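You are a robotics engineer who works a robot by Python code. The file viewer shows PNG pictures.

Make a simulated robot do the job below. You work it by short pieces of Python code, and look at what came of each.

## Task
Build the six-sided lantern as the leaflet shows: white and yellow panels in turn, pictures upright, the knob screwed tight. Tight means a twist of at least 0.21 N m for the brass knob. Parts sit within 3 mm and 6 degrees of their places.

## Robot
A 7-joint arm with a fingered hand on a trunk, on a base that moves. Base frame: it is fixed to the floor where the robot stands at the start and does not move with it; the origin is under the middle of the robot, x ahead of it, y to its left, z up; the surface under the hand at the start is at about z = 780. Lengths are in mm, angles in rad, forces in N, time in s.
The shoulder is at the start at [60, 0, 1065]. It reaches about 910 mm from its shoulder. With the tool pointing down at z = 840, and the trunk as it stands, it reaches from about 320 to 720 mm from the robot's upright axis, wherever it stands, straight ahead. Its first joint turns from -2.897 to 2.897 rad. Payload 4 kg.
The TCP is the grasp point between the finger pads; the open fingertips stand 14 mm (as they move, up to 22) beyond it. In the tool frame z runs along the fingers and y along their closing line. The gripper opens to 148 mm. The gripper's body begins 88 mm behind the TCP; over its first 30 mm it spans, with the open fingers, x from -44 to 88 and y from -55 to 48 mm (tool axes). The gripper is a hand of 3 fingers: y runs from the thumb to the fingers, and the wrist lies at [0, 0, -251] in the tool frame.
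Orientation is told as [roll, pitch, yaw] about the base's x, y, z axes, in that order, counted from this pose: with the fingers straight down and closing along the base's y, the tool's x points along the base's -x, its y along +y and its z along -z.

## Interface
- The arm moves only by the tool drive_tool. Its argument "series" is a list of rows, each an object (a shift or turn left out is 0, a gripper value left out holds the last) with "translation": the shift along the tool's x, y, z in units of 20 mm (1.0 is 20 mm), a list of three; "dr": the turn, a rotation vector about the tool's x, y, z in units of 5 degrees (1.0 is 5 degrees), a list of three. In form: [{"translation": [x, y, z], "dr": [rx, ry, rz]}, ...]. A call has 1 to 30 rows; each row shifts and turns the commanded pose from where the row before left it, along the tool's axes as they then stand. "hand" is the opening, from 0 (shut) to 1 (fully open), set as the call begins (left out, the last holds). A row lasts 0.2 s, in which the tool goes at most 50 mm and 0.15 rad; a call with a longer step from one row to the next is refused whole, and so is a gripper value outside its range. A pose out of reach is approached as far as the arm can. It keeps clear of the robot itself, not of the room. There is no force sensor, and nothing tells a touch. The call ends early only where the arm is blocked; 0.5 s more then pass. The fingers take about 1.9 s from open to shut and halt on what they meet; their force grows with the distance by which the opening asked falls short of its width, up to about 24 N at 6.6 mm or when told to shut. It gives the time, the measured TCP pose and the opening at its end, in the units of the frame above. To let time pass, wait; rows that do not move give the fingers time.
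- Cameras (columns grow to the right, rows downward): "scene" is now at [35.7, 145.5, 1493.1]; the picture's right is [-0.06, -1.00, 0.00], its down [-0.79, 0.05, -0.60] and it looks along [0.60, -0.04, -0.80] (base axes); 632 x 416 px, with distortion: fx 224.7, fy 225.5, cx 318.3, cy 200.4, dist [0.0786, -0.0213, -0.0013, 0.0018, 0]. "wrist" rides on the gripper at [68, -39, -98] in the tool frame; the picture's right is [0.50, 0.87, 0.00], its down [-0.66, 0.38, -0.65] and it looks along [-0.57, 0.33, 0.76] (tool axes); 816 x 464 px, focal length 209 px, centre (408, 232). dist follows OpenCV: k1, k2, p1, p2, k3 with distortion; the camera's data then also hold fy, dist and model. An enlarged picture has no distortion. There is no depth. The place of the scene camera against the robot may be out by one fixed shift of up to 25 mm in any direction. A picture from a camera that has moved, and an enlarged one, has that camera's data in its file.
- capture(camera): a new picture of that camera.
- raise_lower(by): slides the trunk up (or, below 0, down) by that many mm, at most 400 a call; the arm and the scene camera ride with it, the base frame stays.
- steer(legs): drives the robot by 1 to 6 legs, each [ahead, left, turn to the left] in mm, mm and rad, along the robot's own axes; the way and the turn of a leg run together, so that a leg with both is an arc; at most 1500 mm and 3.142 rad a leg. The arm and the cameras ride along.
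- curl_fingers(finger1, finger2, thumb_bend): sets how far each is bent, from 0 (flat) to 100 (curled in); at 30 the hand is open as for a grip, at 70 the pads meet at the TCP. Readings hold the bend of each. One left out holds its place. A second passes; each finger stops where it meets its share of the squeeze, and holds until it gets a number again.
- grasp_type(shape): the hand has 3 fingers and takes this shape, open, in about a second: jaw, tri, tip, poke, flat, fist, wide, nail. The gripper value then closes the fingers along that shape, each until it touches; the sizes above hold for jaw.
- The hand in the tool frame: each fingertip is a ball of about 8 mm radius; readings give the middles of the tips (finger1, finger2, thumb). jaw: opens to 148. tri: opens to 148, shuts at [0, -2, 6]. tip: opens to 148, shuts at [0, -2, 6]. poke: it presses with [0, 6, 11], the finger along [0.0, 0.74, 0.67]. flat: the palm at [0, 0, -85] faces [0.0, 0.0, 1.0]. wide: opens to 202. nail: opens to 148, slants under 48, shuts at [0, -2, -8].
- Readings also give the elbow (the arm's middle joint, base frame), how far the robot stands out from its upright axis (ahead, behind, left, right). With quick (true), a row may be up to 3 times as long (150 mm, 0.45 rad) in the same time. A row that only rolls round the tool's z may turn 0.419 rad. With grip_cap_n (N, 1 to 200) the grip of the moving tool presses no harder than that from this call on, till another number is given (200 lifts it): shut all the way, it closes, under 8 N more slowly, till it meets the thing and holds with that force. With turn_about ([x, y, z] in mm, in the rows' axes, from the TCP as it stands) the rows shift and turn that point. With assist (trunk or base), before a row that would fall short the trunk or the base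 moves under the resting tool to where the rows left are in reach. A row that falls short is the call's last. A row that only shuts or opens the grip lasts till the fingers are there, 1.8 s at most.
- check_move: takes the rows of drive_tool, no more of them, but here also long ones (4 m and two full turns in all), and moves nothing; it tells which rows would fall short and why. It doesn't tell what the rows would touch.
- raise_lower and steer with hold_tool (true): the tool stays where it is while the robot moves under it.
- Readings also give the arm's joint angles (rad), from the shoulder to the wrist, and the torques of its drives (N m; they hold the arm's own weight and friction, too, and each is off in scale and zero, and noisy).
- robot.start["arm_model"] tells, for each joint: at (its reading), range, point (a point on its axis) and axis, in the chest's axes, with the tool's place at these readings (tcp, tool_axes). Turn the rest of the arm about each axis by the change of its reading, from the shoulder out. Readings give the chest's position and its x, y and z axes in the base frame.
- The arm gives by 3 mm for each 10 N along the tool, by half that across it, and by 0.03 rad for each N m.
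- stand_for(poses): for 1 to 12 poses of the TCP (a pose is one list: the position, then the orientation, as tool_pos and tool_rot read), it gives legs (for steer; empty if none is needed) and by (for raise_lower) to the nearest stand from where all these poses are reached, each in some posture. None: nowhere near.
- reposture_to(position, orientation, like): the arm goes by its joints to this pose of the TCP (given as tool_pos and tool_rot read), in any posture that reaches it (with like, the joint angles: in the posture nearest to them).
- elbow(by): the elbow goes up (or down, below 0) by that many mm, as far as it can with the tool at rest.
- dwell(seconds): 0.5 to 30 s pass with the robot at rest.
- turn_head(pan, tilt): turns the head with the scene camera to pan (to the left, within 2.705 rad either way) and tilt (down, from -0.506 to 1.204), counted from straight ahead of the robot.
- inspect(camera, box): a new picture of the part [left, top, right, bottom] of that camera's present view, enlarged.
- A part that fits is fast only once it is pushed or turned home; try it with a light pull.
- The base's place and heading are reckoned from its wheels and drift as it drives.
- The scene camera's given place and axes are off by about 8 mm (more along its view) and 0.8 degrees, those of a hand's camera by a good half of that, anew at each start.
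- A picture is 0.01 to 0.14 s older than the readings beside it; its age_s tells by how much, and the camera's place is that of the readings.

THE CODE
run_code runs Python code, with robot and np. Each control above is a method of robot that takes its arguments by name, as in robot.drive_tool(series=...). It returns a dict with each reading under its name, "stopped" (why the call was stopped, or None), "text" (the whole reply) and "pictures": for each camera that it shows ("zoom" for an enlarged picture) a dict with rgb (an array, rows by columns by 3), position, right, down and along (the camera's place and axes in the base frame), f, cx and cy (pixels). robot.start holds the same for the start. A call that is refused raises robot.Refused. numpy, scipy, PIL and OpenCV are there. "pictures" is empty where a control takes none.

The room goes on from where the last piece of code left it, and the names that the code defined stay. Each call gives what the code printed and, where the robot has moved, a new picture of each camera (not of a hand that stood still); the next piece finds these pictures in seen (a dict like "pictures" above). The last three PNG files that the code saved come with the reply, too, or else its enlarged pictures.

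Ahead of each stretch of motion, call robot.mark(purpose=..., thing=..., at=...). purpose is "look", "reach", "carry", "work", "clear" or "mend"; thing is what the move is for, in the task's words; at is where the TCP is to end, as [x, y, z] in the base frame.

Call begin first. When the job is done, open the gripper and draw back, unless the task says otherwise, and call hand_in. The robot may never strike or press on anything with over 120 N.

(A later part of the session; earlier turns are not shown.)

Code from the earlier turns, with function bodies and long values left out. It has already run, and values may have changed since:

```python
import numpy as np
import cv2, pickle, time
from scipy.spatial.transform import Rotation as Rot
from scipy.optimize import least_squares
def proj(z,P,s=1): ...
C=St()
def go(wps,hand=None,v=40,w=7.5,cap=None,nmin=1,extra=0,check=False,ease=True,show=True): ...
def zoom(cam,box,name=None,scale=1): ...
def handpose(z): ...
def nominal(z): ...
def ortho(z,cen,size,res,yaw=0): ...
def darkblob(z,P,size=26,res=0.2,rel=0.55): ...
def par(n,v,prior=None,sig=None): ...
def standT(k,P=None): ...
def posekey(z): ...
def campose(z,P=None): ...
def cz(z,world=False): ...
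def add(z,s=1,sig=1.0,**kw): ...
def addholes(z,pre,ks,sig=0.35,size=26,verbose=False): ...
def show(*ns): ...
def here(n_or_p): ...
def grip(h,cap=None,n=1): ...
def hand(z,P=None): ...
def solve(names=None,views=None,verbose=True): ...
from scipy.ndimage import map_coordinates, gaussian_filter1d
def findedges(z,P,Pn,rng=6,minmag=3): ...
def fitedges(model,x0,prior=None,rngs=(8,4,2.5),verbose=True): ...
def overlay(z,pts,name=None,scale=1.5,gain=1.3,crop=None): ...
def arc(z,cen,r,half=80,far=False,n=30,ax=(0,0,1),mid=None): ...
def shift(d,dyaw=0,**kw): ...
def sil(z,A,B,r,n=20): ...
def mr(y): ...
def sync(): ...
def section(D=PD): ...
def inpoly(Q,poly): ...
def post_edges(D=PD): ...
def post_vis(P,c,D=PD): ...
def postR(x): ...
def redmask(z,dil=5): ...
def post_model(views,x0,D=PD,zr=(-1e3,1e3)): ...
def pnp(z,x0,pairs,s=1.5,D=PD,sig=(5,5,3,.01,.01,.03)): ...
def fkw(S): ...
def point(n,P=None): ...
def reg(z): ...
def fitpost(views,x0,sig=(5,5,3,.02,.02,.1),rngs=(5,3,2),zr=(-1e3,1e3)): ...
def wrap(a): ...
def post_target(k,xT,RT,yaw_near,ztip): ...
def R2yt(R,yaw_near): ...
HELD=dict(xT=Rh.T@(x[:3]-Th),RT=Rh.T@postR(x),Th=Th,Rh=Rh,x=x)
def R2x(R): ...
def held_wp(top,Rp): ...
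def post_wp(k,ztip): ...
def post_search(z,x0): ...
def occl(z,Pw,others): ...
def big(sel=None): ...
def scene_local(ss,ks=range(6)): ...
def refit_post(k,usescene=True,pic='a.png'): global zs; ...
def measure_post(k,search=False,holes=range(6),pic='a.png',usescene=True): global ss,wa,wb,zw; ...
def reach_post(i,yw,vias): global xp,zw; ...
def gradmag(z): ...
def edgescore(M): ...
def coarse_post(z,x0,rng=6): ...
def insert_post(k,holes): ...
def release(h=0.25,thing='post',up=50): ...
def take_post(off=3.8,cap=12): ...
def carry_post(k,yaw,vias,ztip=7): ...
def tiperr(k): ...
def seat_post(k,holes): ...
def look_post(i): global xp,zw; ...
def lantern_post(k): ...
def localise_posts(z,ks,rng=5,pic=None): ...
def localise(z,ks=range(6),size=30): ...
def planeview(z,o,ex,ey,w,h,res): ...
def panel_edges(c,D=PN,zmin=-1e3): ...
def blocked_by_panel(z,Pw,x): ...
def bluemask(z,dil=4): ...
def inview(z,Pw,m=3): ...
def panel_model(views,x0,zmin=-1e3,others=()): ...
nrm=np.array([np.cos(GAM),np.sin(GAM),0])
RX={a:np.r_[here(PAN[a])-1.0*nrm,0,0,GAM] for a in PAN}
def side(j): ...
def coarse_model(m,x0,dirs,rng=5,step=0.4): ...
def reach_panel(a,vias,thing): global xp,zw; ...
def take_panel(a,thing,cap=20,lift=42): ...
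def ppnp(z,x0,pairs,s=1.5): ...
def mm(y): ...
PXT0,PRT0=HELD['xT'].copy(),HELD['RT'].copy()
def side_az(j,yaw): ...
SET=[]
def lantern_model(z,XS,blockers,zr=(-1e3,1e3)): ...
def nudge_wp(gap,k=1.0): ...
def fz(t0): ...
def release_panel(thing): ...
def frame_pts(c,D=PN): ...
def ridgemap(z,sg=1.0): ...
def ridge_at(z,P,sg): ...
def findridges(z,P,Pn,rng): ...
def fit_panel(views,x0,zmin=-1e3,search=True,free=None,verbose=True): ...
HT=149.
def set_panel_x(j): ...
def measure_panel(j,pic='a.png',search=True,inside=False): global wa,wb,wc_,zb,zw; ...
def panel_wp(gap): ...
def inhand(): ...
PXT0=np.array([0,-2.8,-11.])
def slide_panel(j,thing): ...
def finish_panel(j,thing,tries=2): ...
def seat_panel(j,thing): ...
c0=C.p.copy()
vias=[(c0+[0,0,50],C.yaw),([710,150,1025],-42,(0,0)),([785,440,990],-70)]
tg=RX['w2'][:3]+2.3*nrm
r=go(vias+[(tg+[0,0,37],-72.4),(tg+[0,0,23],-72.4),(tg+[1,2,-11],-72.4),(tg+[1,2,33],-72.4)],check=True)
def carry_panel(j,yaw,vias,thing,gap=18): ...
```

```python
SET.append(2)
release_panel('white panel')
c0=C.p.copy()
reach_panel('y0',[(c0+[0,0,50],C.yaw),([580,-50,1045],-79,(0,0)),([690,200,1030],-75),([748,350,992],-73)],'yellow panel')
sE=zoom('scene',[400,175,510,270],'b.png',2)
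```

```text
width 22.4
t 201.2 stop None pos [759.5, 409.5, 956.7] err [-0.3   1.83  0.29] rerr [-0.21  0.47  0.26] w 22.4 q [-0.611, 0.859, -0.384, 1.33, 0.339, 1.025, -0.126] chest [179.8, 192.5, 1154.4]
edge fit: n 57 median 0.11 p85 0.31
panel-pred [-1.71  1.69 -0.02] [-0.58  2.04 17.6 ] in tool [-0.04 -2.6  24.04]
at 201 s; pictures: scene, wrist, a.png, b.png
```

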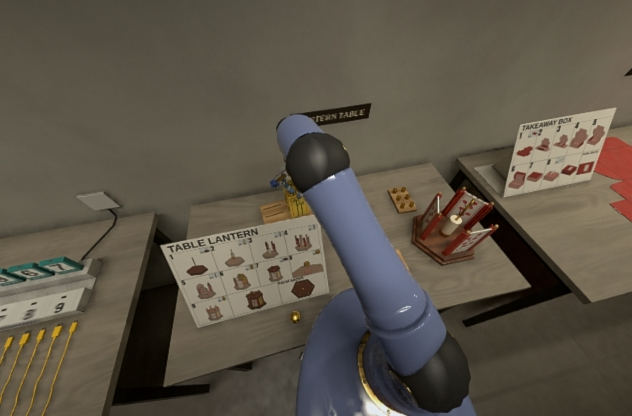

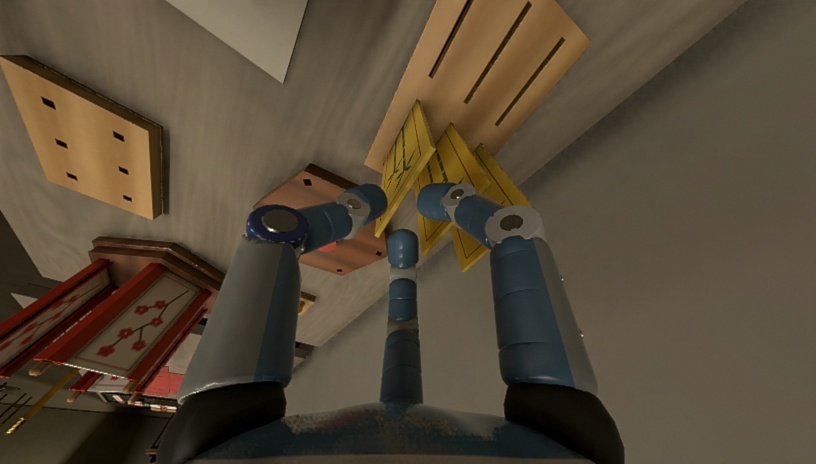

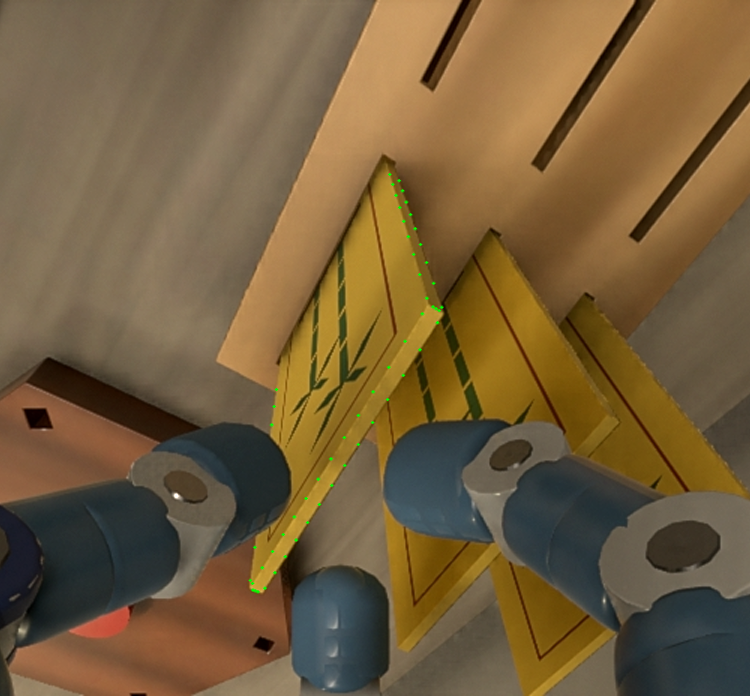

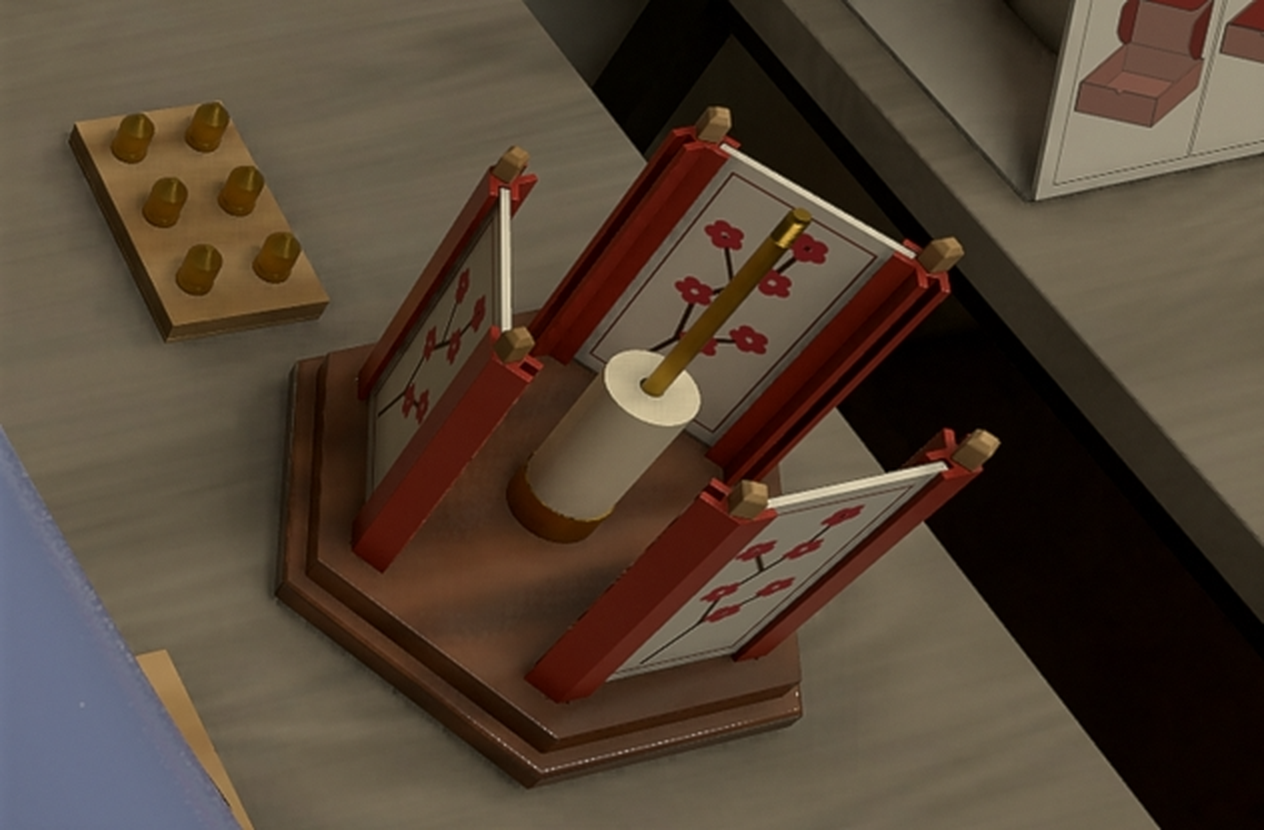

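```python
take_panel('y0','yellow panel'); inhand()
if carry_panel(5,-80,[[745,395,1020],[730,260,1110],[716,0,1137]],'yellow panel'): measure_panel(5)
```

```text
t 203.4 stop None pos [758.0, 408.2, 922.5] err [-0.9   0.86  0.18] rerr [-0.18  0.36  0.26] w 2.3 q [-0.599, 0.908, -0.363, 1.347, 0.351, 0.956, -0.138] chest [179.9, 192.6, 1154.4]
[[7.8, 4.9, 5.0], [-4.9, 4.2, 5.9], [-0.2, -12.2, 6.1]] [69.0, 70.0, 69.0]
t 204.6 stop None pos [757.4, 408.6, 966.3] err [-1.5   1.26  1.98] rerr [-0.14  0.44  0.26] w 3.5 q [-0.625, 0.846, -0.408, 1.332, 0.353, 1.04, -0.138] chest [179.8, 192.5, 1154.1]
[[6.5, 4.0, 4.9], [-4.5, 4.1, 4.9], [0.0, -10.7, 5.1]]
panel fit: edges 134 frame 77 median 0.34 p85 1.01 []
in tool [  1.93  -4.48 -14.17] [-0.86 -0.69  0.5 ]
17 rows: every row is in reach
fingertips at the last pose, as now bent (base frame): [[719.0, -120.0, 1113.0], [721.0, -131.0, 1113.0], [706.0, -128.0, 1113.0]]
t 208.9 stop None pos [717.7, -125.9, 1118.2] err [1.   2.08 1.8 ] rerr [ 0.02  0.43 -0.1 ] w 3.5 q [0.346, 0.81, -0.569, 0.946, 0.394, 1.513, -0.969] chest [179.7, 192.6, 1154.4]
hand corr [-2.17 -0.21 -0.83] [-0.1   0.   -0.03]
panel fit: edges 139 frame 76 median 0.36 p85 1.08 []
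in tool [  1.99  -4.55 -14.53] [-1.11 -0.8   0.52]
post 5 n 57 off [-0.17 -0.03] -0.5
post 0 n 75 off [0.   0.04] -0.3
groove span 78.02 corner errors [across, along, up]: far [-0.03  0.79 20.16] near [-0.01  0.77 19.99] tilt [-0.13  0.18]
at 209 s; pictures: scene, wrist, c.png, a.png
```

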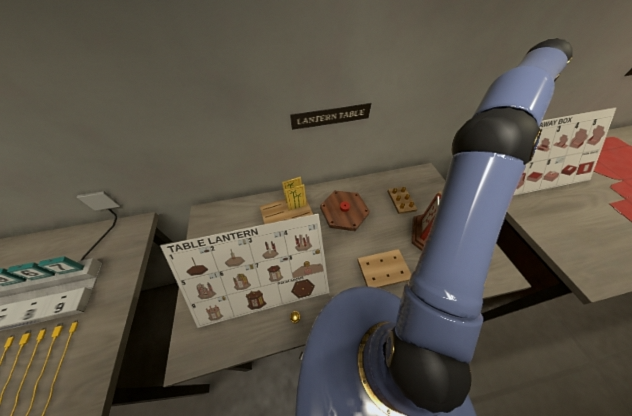

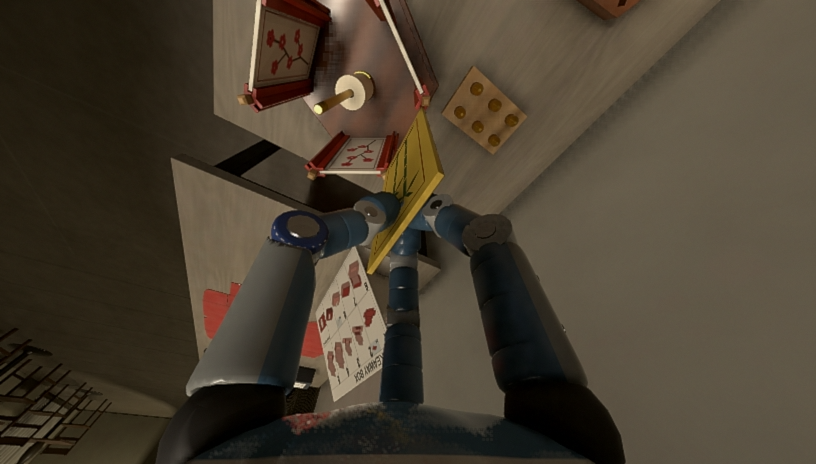

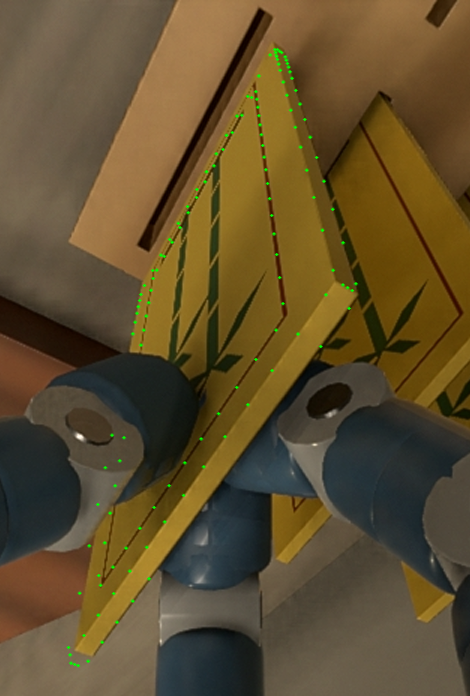

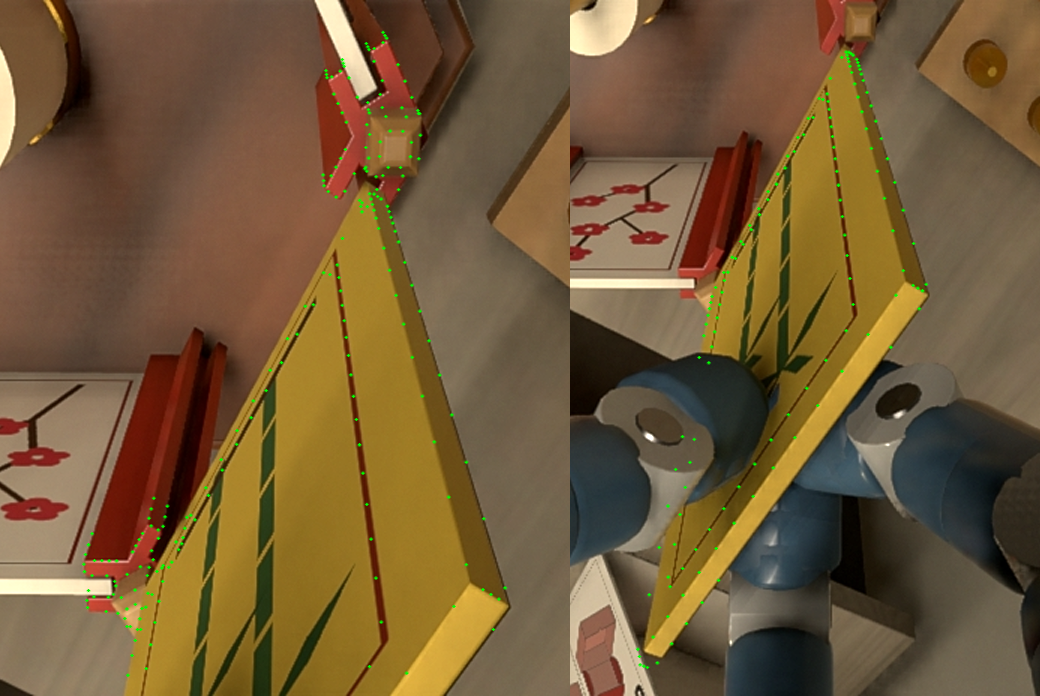

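```python
def redness(z):
    if 'rn' not in z: im=z['rgb'].astype(np.float32); z['rn']=np.log((im[...,0]+8)/(im[...,1]+8))
    return z['rn']
def ridgemap(z,sg=1.0):
    k='rridge%.1f'%sg
    if k not in z: z[k]=np.clip(2*cv2.GaussianBlur(cv2.morphologyEx(cv2.GaussianBlur(redness(z),(0,0),.6),cv2.MORPH_TOPHAT,np.ones((9,9),np.uint8)),(0,0),sg),0,0.5)
    return z[k]
def findridges(z,P,Pn,rng):
    a=proj(z,P);t=proj(z,Pn)-a;t/=np.linalg.norm(t,axis=1)[:,None];n=np.c_[-t[:,1],t[:,0]]; s=np.arange(-rng,rng+.01,.2); pr=0
    for o in(-2,0,2):
        q=a[:,None]+s[None,:,None]*n[:,None]+o*t[:,None]-.5; pr=pr+map_coordinates(redness(z),[q[...,1],q[...,0]],order=1,mode='nearest')/3
    pr=gaussian_filter1d(pr,4,axis=1,mode='nearest'); k=pr.argmax(1); i=np.arange(len(k))
    ok=(k>1)&(k<len(s)-2)&(pr[i,k]-np.maximum(pr[:,0],pr[:,-1])>0.025)
    return a+n*s[k][:,None],n,ok
def fit_panel(views,x0,zmin=-1e3,search=True,verbose=True):
    def fr(x):
        R=postR(x); out=[]
        for z in views:
            P,t=frame_pts(R.T@(z['position']-x[:3])); v=inview(z,P@R.T+x[:3])&(P[:,2]>zmin); out.append((z,P[v],t[v]))
        return out
    def refine(x,rngs):
        for rng in rngs:
            m=panel_model(views,x,zmin); F=fr(x); R=postR(x)
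            E=[findedges(z,P,Pn,rng,2) for z,P,Pn in m(x)]; G=[findridges(z,P@R.T+x[:3],(P+.2*t)@R.T+x[:3],rng+1) for z,P,t in F]
            def f(y):
                R=postR(y)
                return np.concatenate([((proj(z,P)-e)*n).sum(1)*ok for (z,P,Pn),(e,n,ok) in zip(m(y),E)]+[((proj(z,P@R.T+y[:3])-e)*n).sum(1)*ok for (z,P,t),(e,n,ok) in zip(F,G)]+[(y-x0)/[3,3,2,.03,.03,.03]])
            s=least_squares(f,x,loss='cauchy',f_scale=max(.5,rng/6),x_scale='jac'); x=s.x
        r=np.abs(s.fun[:-6]); tot=len(r); r=r[r>0]; return np.exp(-r**2/0.5).sum()/tot,x,r
    cands=[refine(x0.copy(),(5,3,2))]
    if search:
        for dz in(-1.5,0,1.5):
            x=x0+[0,0,dz,0,0,0]; mt=panel_model(views[:1],x,zmin=-0.1); x=coarse_model(mt,x,np.eye(3)[:2],rng=3,step=.3)
            m=panel_model(views,x,zmin); F=fr(x); best=[]; R=postR(x)
            for a in np.radians(np.arange(-3,3.01,.3)):
                for b in np.radians(np.arange(-3,3.01,.2)):
                    xx=np.r_[x[:3],R2x(R@Rot.from_rotvec([a,b,0]).as_matrix())]; Rr=postR(xx)
                    best.append((edgescore(m(xx))+25*sum(ridge_at(z,P@Rr.T+xx[:3],1.5).sum() for z,P,t in F),xx))
            cands.append(refine(max(best,key=lambda b:b[0])[1],(6,4,3,2)))
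    q,x,r=max(cands,key=lambda c:c[0]); HELD['q']=q
    if verbose: print('panel fit: quality',[round(float(c[0]),2) for c in cands],'median',np.median(r).round(2),'p85',np.percentile(r,85).round(2))
    R=postR(x); m=panel_model(views,x,zmin); return x,[np.vstack([a[1],P@R.T+x[:3]]) for a,(z,P,t) in zip(m(x),fr(x))]
HELD.update(xT=PXT0.copy(),RT=PRT0.copy())
measure_panel(5)
```

```text
hand corr [-2.15 -0.21 -0.8 ] [-0.1   0.   -0.03]
panel fit: quality [0.71, 0.71, 0.71, 0.71] median 0.2 p85 0.59
in tool [  1.1   -3.46 -11.53] [-0.43 -0.17  0.25]
post 5 n 52 off [-0.15 -0.03] -0.5
post 0 n 70 off [0.01 0.05] -0.4
groove span 78.03 corner errors [across, along, up]: far [-0.63  1.61 16.74] near [-0.93  1.58 17.41] tilt [0.5  0.87]
at 209 s; pictures: a.png
```

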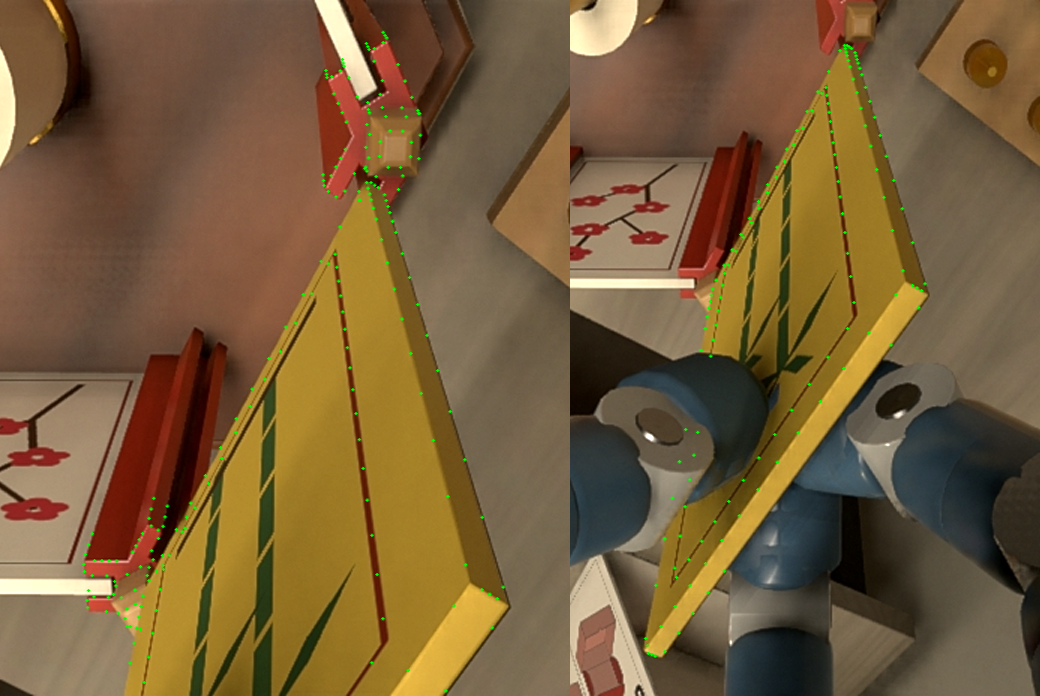

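```python
def seat_panel(j,thing):
    go([panel_wp(12),panel_wp(3.5)],v=6,w=1); measure_panel(j,pic='b.png',search=False)
    if HELD['q']>0.55: finish_panel(j,thing)
seat_panel(5,'yellow panel')
```

```text
t 209.9 stop None pos [714.8, -127.1, 1105.6] err [-0.68  1.51  2.69] rerr [-0.21  0.39  0.11] w 3.5 q [0.33, 0.785, -0.569, 1.031, 0.393, 1.435, -0.984] chest [179.9, 192.4, 1154.4]
hand corr [-1.51 -0.34 -0.07] [-0.01  0.01 -0.02]
panel fit: quality [0.74] median 0.19 p85 0.45
in tool [  1.09  -3.47 -11.53] [-0.45 -0.16  0.25]
post 5 n 46 off [-0.23 -0.04] -0.5
post 0 n 71 off [-0.    0.05] -0.2
groove span 78.03 corner errors [across, along, up]: far [-1.15 -0.21  4.23] near [-1.47 -0.25  4.07] tilt [-0.13 -0.06]
t 210.7 stop None pos [716.9, -127.6, 1103.8] err [0.16 0.56 2.39] rerr [-0.21  0.39  0.11] w 3.5 q [0.33, 0.791, -0.567, 1.026, 0.393, 1.435, -0.981] chest [179.9, 192.4, 1154.4]
hand corr [-2.46 -0.05 -0.16] [-0.04  0.03 -0.09]
panel fit: quality [0.74] median 0.2 p85 0.53
in tool [  1.1   -3.48 -11.54] [-0.46 -0.16  0.25]
post 5 n 49 off [-0.17 -0.04] -0.4
post 0 n 70 off [0.04 0.06] -0.1
groove span 78.03 corner errors [across, along, up]: far [ 0.08 -0.54  2.85] near [-0.2  -0.57  2.69] tilt [-0.12 -0.03]
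t 212.2 stop None pos [716.6, -126.0, 1095.2] err [-0.1   1.61  2.56] rerr [-0.21  0.39  0.11] w 3.5 q [0.325, 0.792, -0.564, 1.051, 0.393, 1.41, -0.984] chest [180.0, 192.4, 1154.4]
force up 0.1
hand corr [-1.22 -0.57  0.02] [-0.12  0.04 -0.02]
panel fit: quality [0.7] median 0.21 p85 0.43
in tool [  1.14  -3.51 -11.64] [-0.43 -0.09  0.18]
post 5 n 48 off [-0.2   0.01] -0.4
post 0 n 70 off [-0.01  0.07] -0.3
groove span 78.0 corner errors [across, along, up]: far [ 0.18  0.53 -5.36] near [-0.16  0.53 -5.52] tilt [-0.12  0.01]
t 214.6 stop None pos [715.0, -126.7, 950.6] err [-1.74  1.17  3.12] rerr [-0.25  0.27  0.11] w 3.6 q [0.325, 0.935, -0.508, 1.251, 0.459, 1.082, -1.047] chest [180.4, 193.6, 1153.8]
force up 5.7
at 215 s; pictures: scene, wrist, a.png, b.png
```

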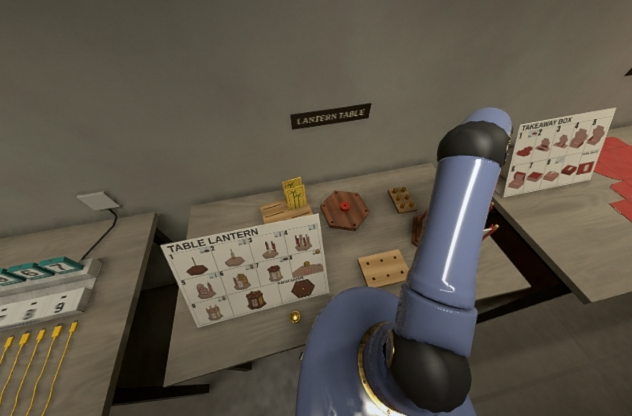

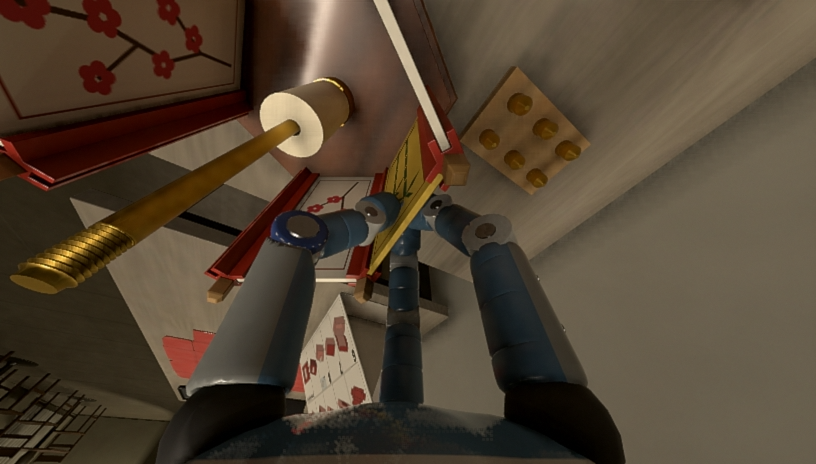

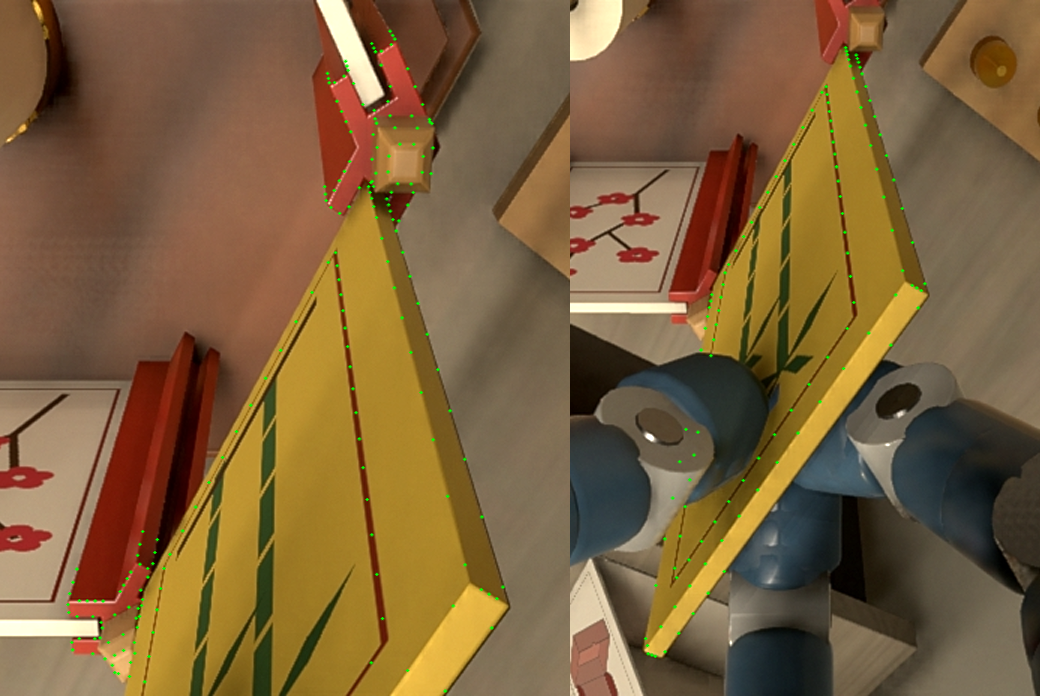

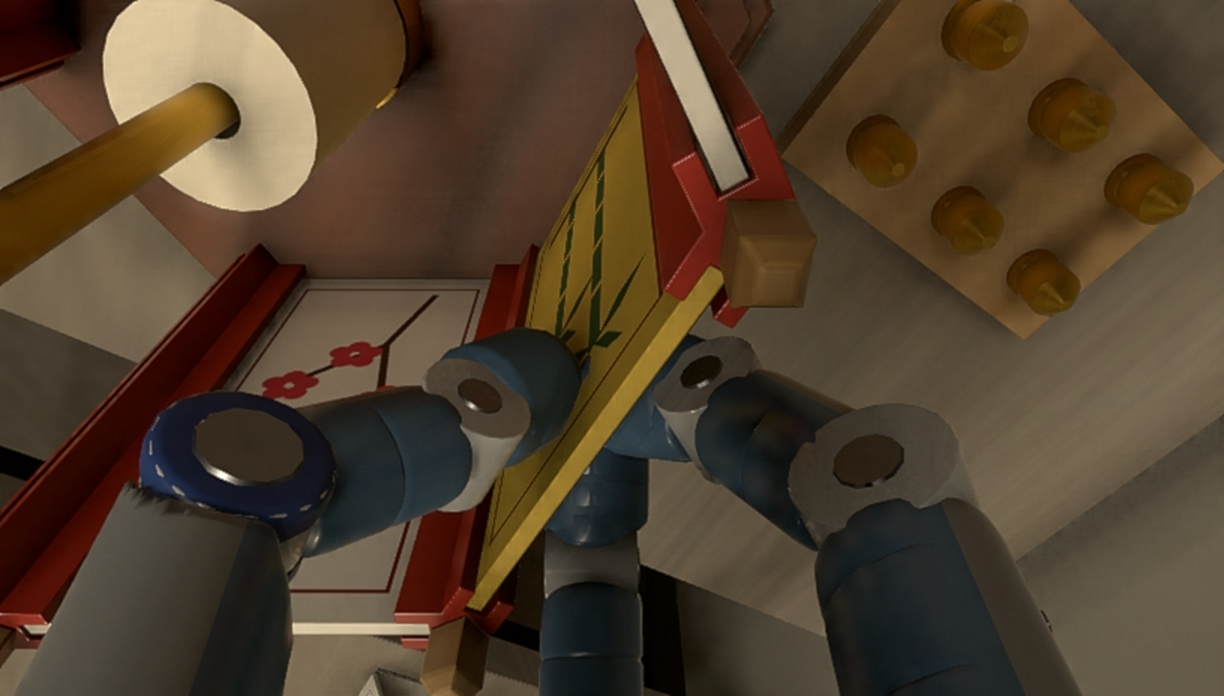

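```python
SET.append(5)
release_panel('yellow panel')
c0=C.p.copy()
reach_panel('y1',[(c0+[0,0,50],C.yaw),([738,20,1025],-78,(0,0)),([788,350,992],-73)],'yellow panel')
```

```text
width 22.9
t 219.9 stop None pos [798.1, 422.5, 958.3] err [-1.45  2.29  1.59] rerr [-0.23  0.35 -0.2 ] w 23.0 q [-0.595, 1.007, -0.454, 1.056, 0.412, 1.168, -0.12] chest [182.0, 194.0, 1154.0]
edge fit: n 57 median 0.1 p85 0.31
panel-pred [-2.02  2.44 -0.52] [-0.56  1.97 17.35] in tool [-0.08 -3.52 24.54]
at 220 s; pictures: scene, wrist, a.png
```

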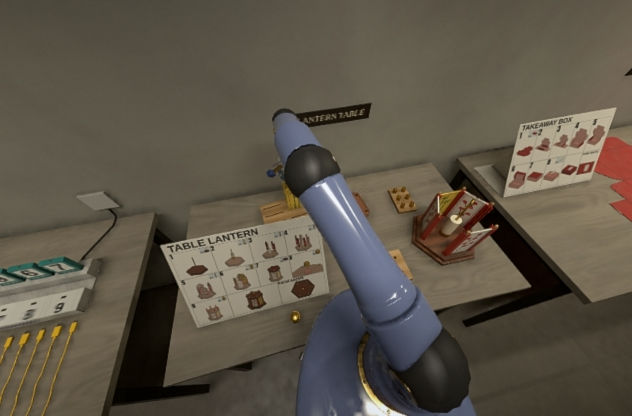

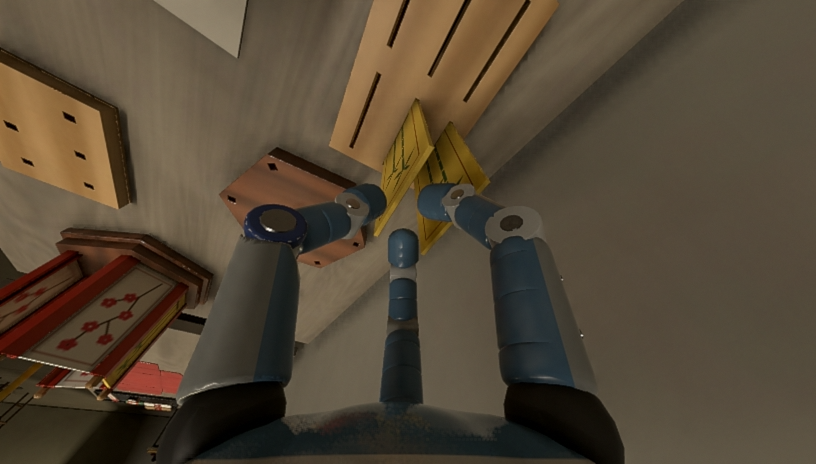

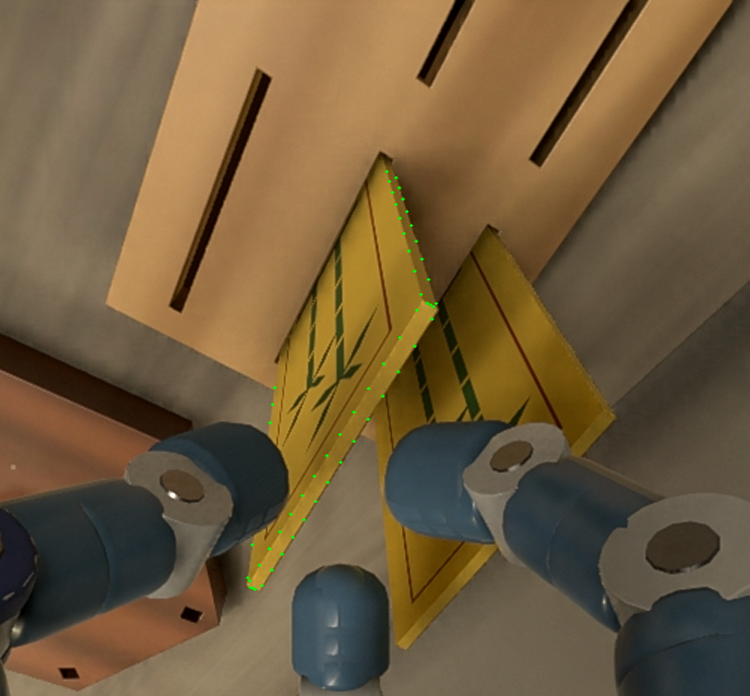

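```python
take_panel('y1','yellow panel'); inhand()
if carry_panel(3,-20,[[775,400,1020],[710,240,1112],[570,-50,1140],[558,-175,1138]],'yellow panel'): measure_panel(3)
```

```text
t 222.2 stop None pos [795.8, 421.0, 923.0] err [-2.02  1.47  0.88] rerr [-0.25  0.4   0.26] w 3.6 q [-0.59, 1.044, -0.433, 1.091, 0.419, 1.094, -0.14] chest [182.0, 194.0, 1154.0]
[[6.3, 4.2, 4.9], [-5.1, 3.3, 5.3], [0.0, -11.1, 5.5]] [71.0, 71.0, 68.0]
t 223.5 stop None pos [795.6, 421.6, 964.4] err [-2.22  2.07  0.28] rerr [-0.18  0.36  0.15] w 4.2 q [-0.593, 0.981, -0.442, 1.08, 0.396, 1.162, -0.127] chest [182.0, 194.0, 1154.0]
[[4.9, 4.1, 4.4], [-5.1, 4.0, 4.6], [-0.4, -10.6, 5.2]]
panel fit: quality [0.61, 0.76, 0.76, 0.43] median 0.2 p85 0.47
in tool [  0.8   -2.99 -11.18] [0.54 0.64 0.18]
22 rows: every row is in reach
fingertips at the last pose, as now bent (base frame): [[607.0, -204.0, 1116.0], [616.0, -207.0, 1116.0], [607.0, -219.0, 1116.0]]
t 228.8 stop None pos [608.9, -209.6, 1122.6] err [-1.4   1.27  3.07] rerr [-0.18  0.3   0.19] w 3.9 q [0.49, 0.681, -0.628, 1.185, 0.387, 1.393, -2.292] chest [181.2, 192.5, 1153.9]
hand corr [-2.82 -0.61 -0.7 ] [ 0.04 -0.01 -0.03]
panel fit: quality [0.71, 0.71, 0.71, 0.71] median 0.2 p85 0.64
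in tool [  0.58  -3.1  -11.26] [0.01 0.49 0.04]
post 3 n 67 off [-0.01 -0.14] -0.4
post 4 n 45 off [ 0.26 -0.1 ] -0.4
groove span 78.21 corner errors [across, along, up]: far [ 0.81  3.46 20.69] near [ 0.64  3.25 20.79] tilt [ 0.07 -0.36]
at 229 s; pictures: scene, wrist, c.png, a.png
```

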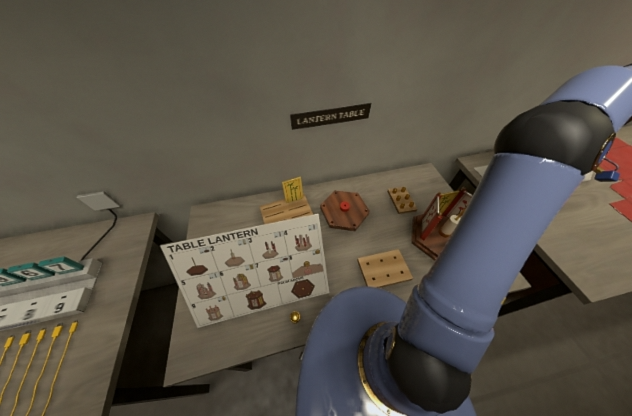

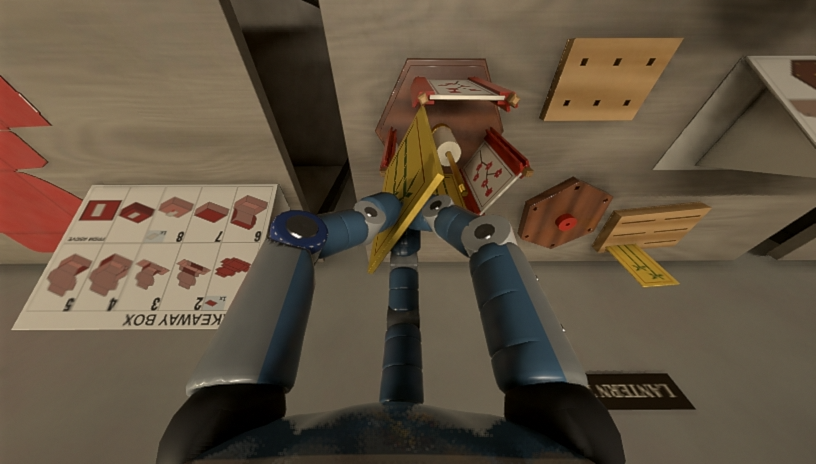

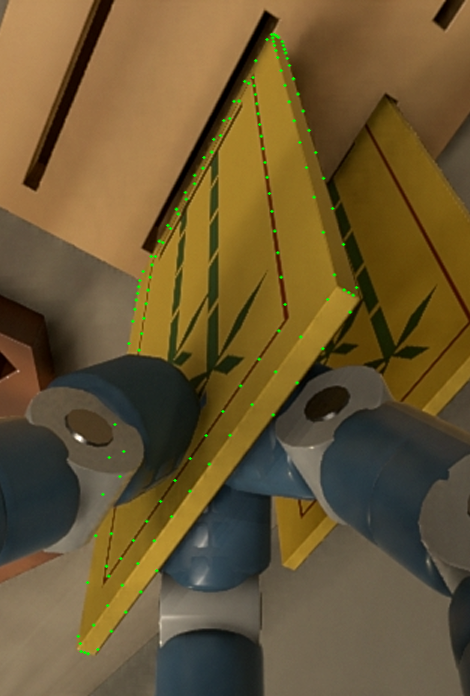

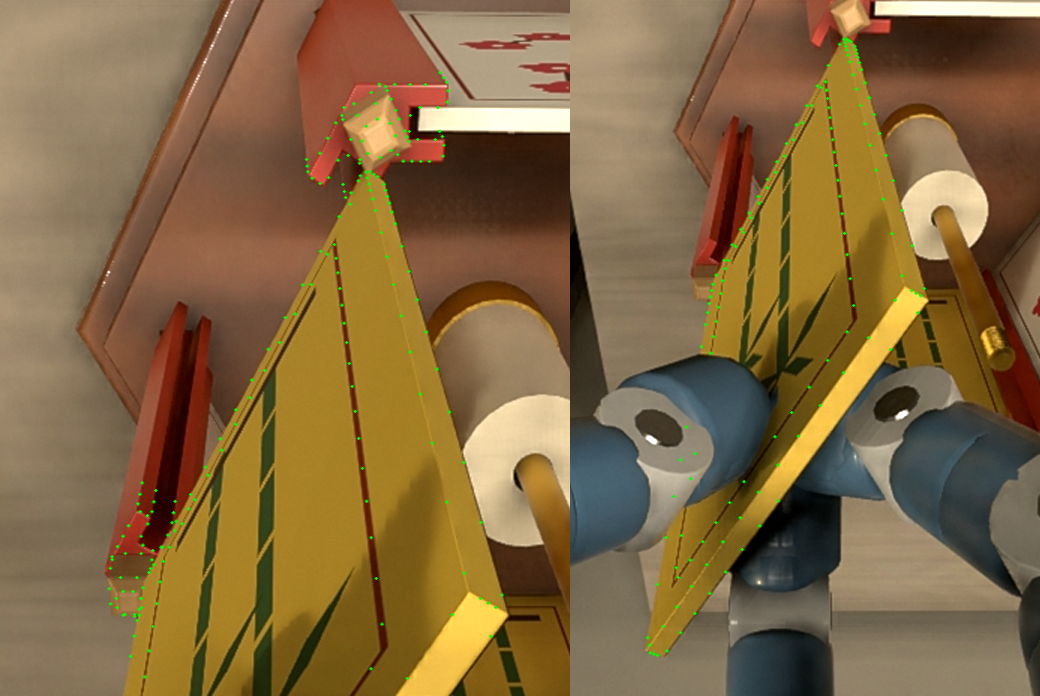

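```python
def seat_panel(j,thing):
    go([panel_wp(14.5),panel_wp(3.5)],v=6,w=1); measure_panel(j,pic='b.png',search=False)
    if HELD['q']>0.55: finish_panel(j,thing)
seat_panel(3,'yellow panel')
```

```text
t 230.0 stop None pos [613.9, -211.4, 1106.1] err [0.56 0.44 3.82] rerr [0.11 0.03 0.09] w 3.9 q [0.469, 0.709, -0.661, 1.204, 0.422, 1.361, -2.309] chest [181.5, 192.3, 1154.3]
hand corr [-2.9  -0.14 -1.38] [ 0.01 -0.05  0.01]
panel fit: quality [0.72] median 0.19 p85 0.7
in tool [  0.6   -3.12 -11.28] [-0.01  0.48  0.06]
post 3 n 63 off [-0.13 -0.07] -0.7
post 4 n 34 off [ 0.2  -0.01] -0.1
groove span 78.26 corner errors [across, along, up]: far [ 0.95 -1.06  3.93] near [ 0.98 -1.32  3.76] tilt [-0.13 -0.32]
t 231.7 stop None pos [610.4, -211.9, 1095.6] err [-1.5   0.44  3.17] rerr [0.11 0.03 0.09] w 3.9 q [0.469, 0.71, -0.656, 1.236, 0.424, 1.33, -2.318] chest [181.5, 192.3, 1154.3]
force up -0.3
hand corr [-2.46  0.07  0.05] [ 0.   -0.01  0.04]
panel fit: quality [0.67] median 0.23 p85 0.75
in tool [  0.66  -3.14 -11.32] [-0.03  0.38  0.05]
post 3 n 60 off [-0.25 -0.13] -0.8
post 4 n 28 off [ 0.42 -0.03] -0.4
groove span 78.56 corner errors [across, along, up]: far [-0.34  1.29 -6.46] near [-0.17  0.73 -6.72] tilt [-0.2  -0.32]
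t 234.2 stop None pos [612.2, -210.9, 950.8] err [-0.22  1.49  2.38] rerr [-0.22  0.15  0.26] w 4.0 q [0.485, 0.874, -0.581, 1.41, 0.518, 1.005, -2.389] chest [181.6, 192.4, 1154.1]
force up 1.5
at 234 s; pictures: scene, wrist, a.png, b.png
```

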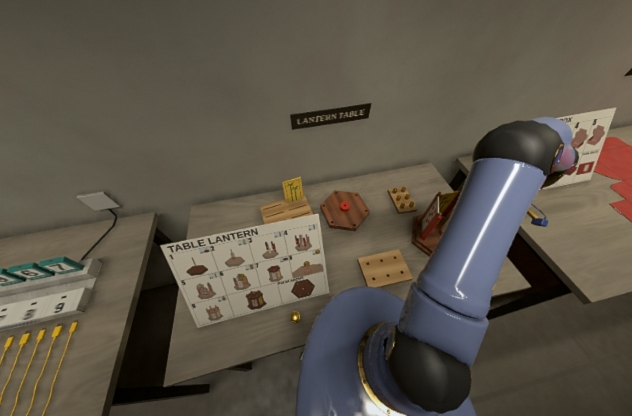

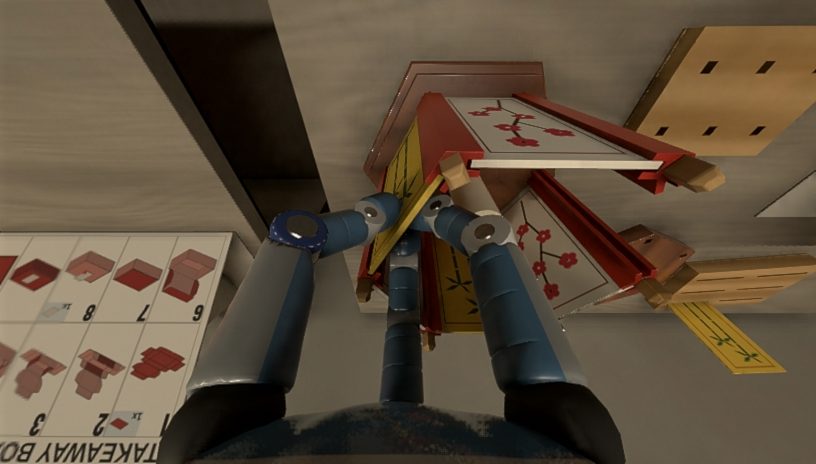

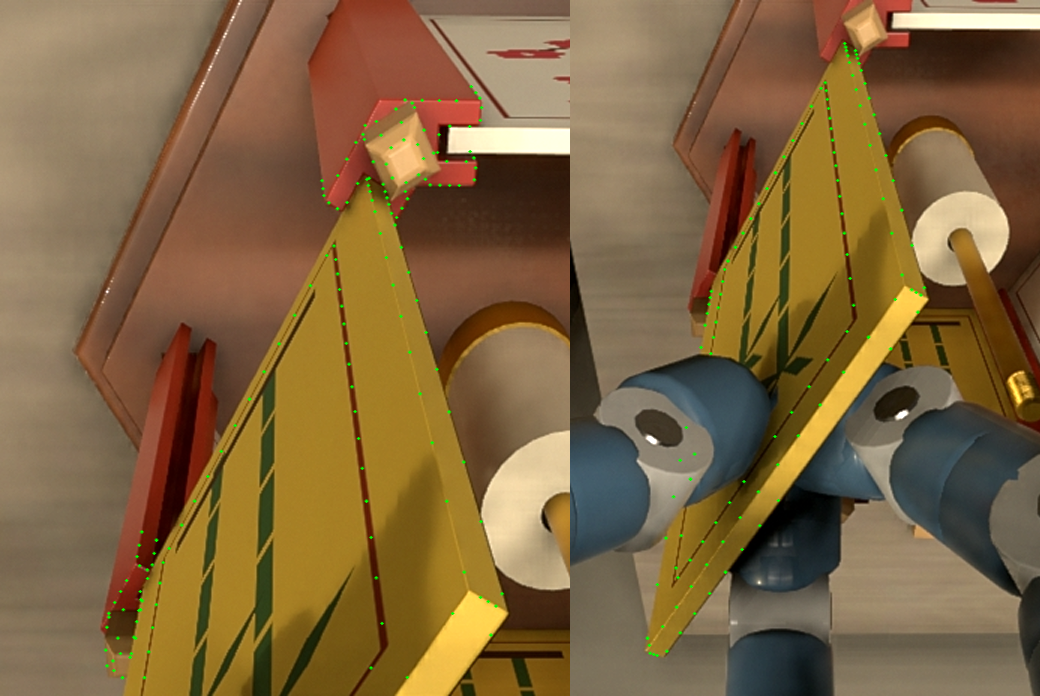

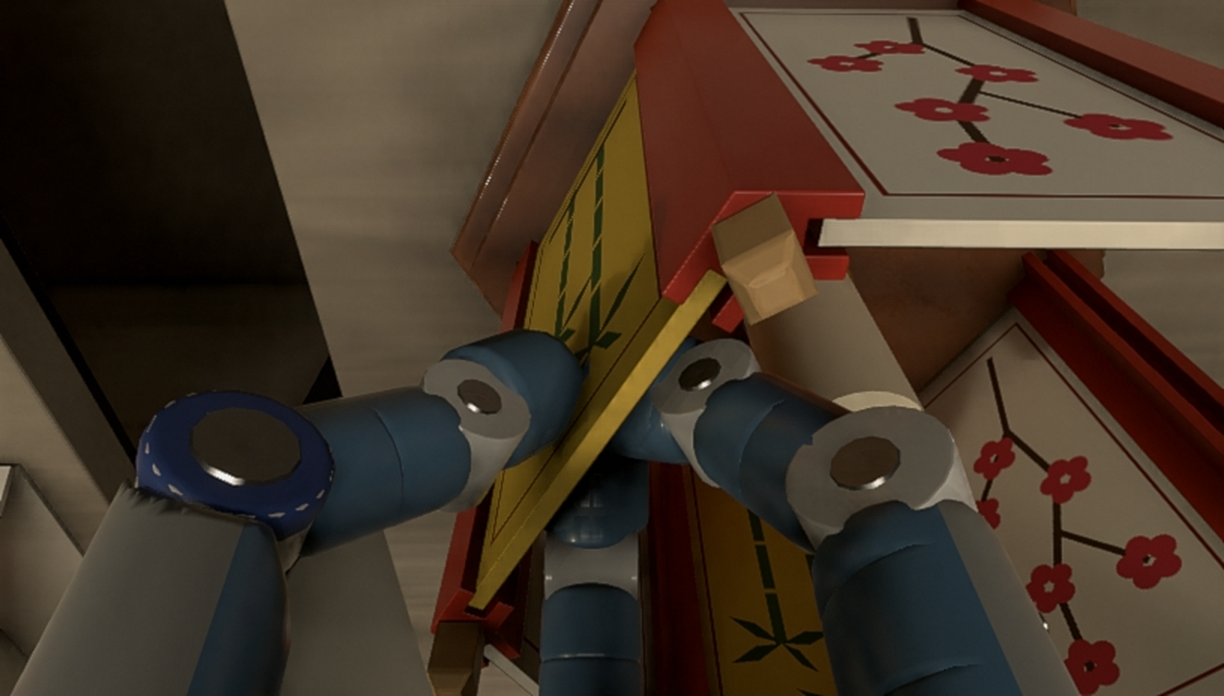

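```python
SET.append(3)
release_panel('yellow panel')
c0=C.p.copy()
reach_panel('y2',[(c0+[0,0,70],C.yaw),([632,-140,1062],-27,(0,0)),([740,170,1035],-55),([820,370,992],-71)],'yellow panel')
sE=zoom('scene',[400,175,510,270],'b.png',2)
```

```text
width 21.4
t 240.9 stop None pos [836.8, 434.8, 957.2] err [-2.5   2.06  0.2 ] rerr [-0.2   0.24 -0.02] w 21.5 q [-0.569, 1.208, -0.634, 0.693, 0.599, 1.365, -0.12] chest [182.2, 192.5, 1153.0]
edge fit: n 57 median 0.12 p85 0.3
panel-pred [-1.05  2.92 -0.97] [-0.4   2.03 17.4 ] in tool [ 0.59 -1.43 24.12]
at 241 s; pictures: scene, wrist, a.png, b.png
```

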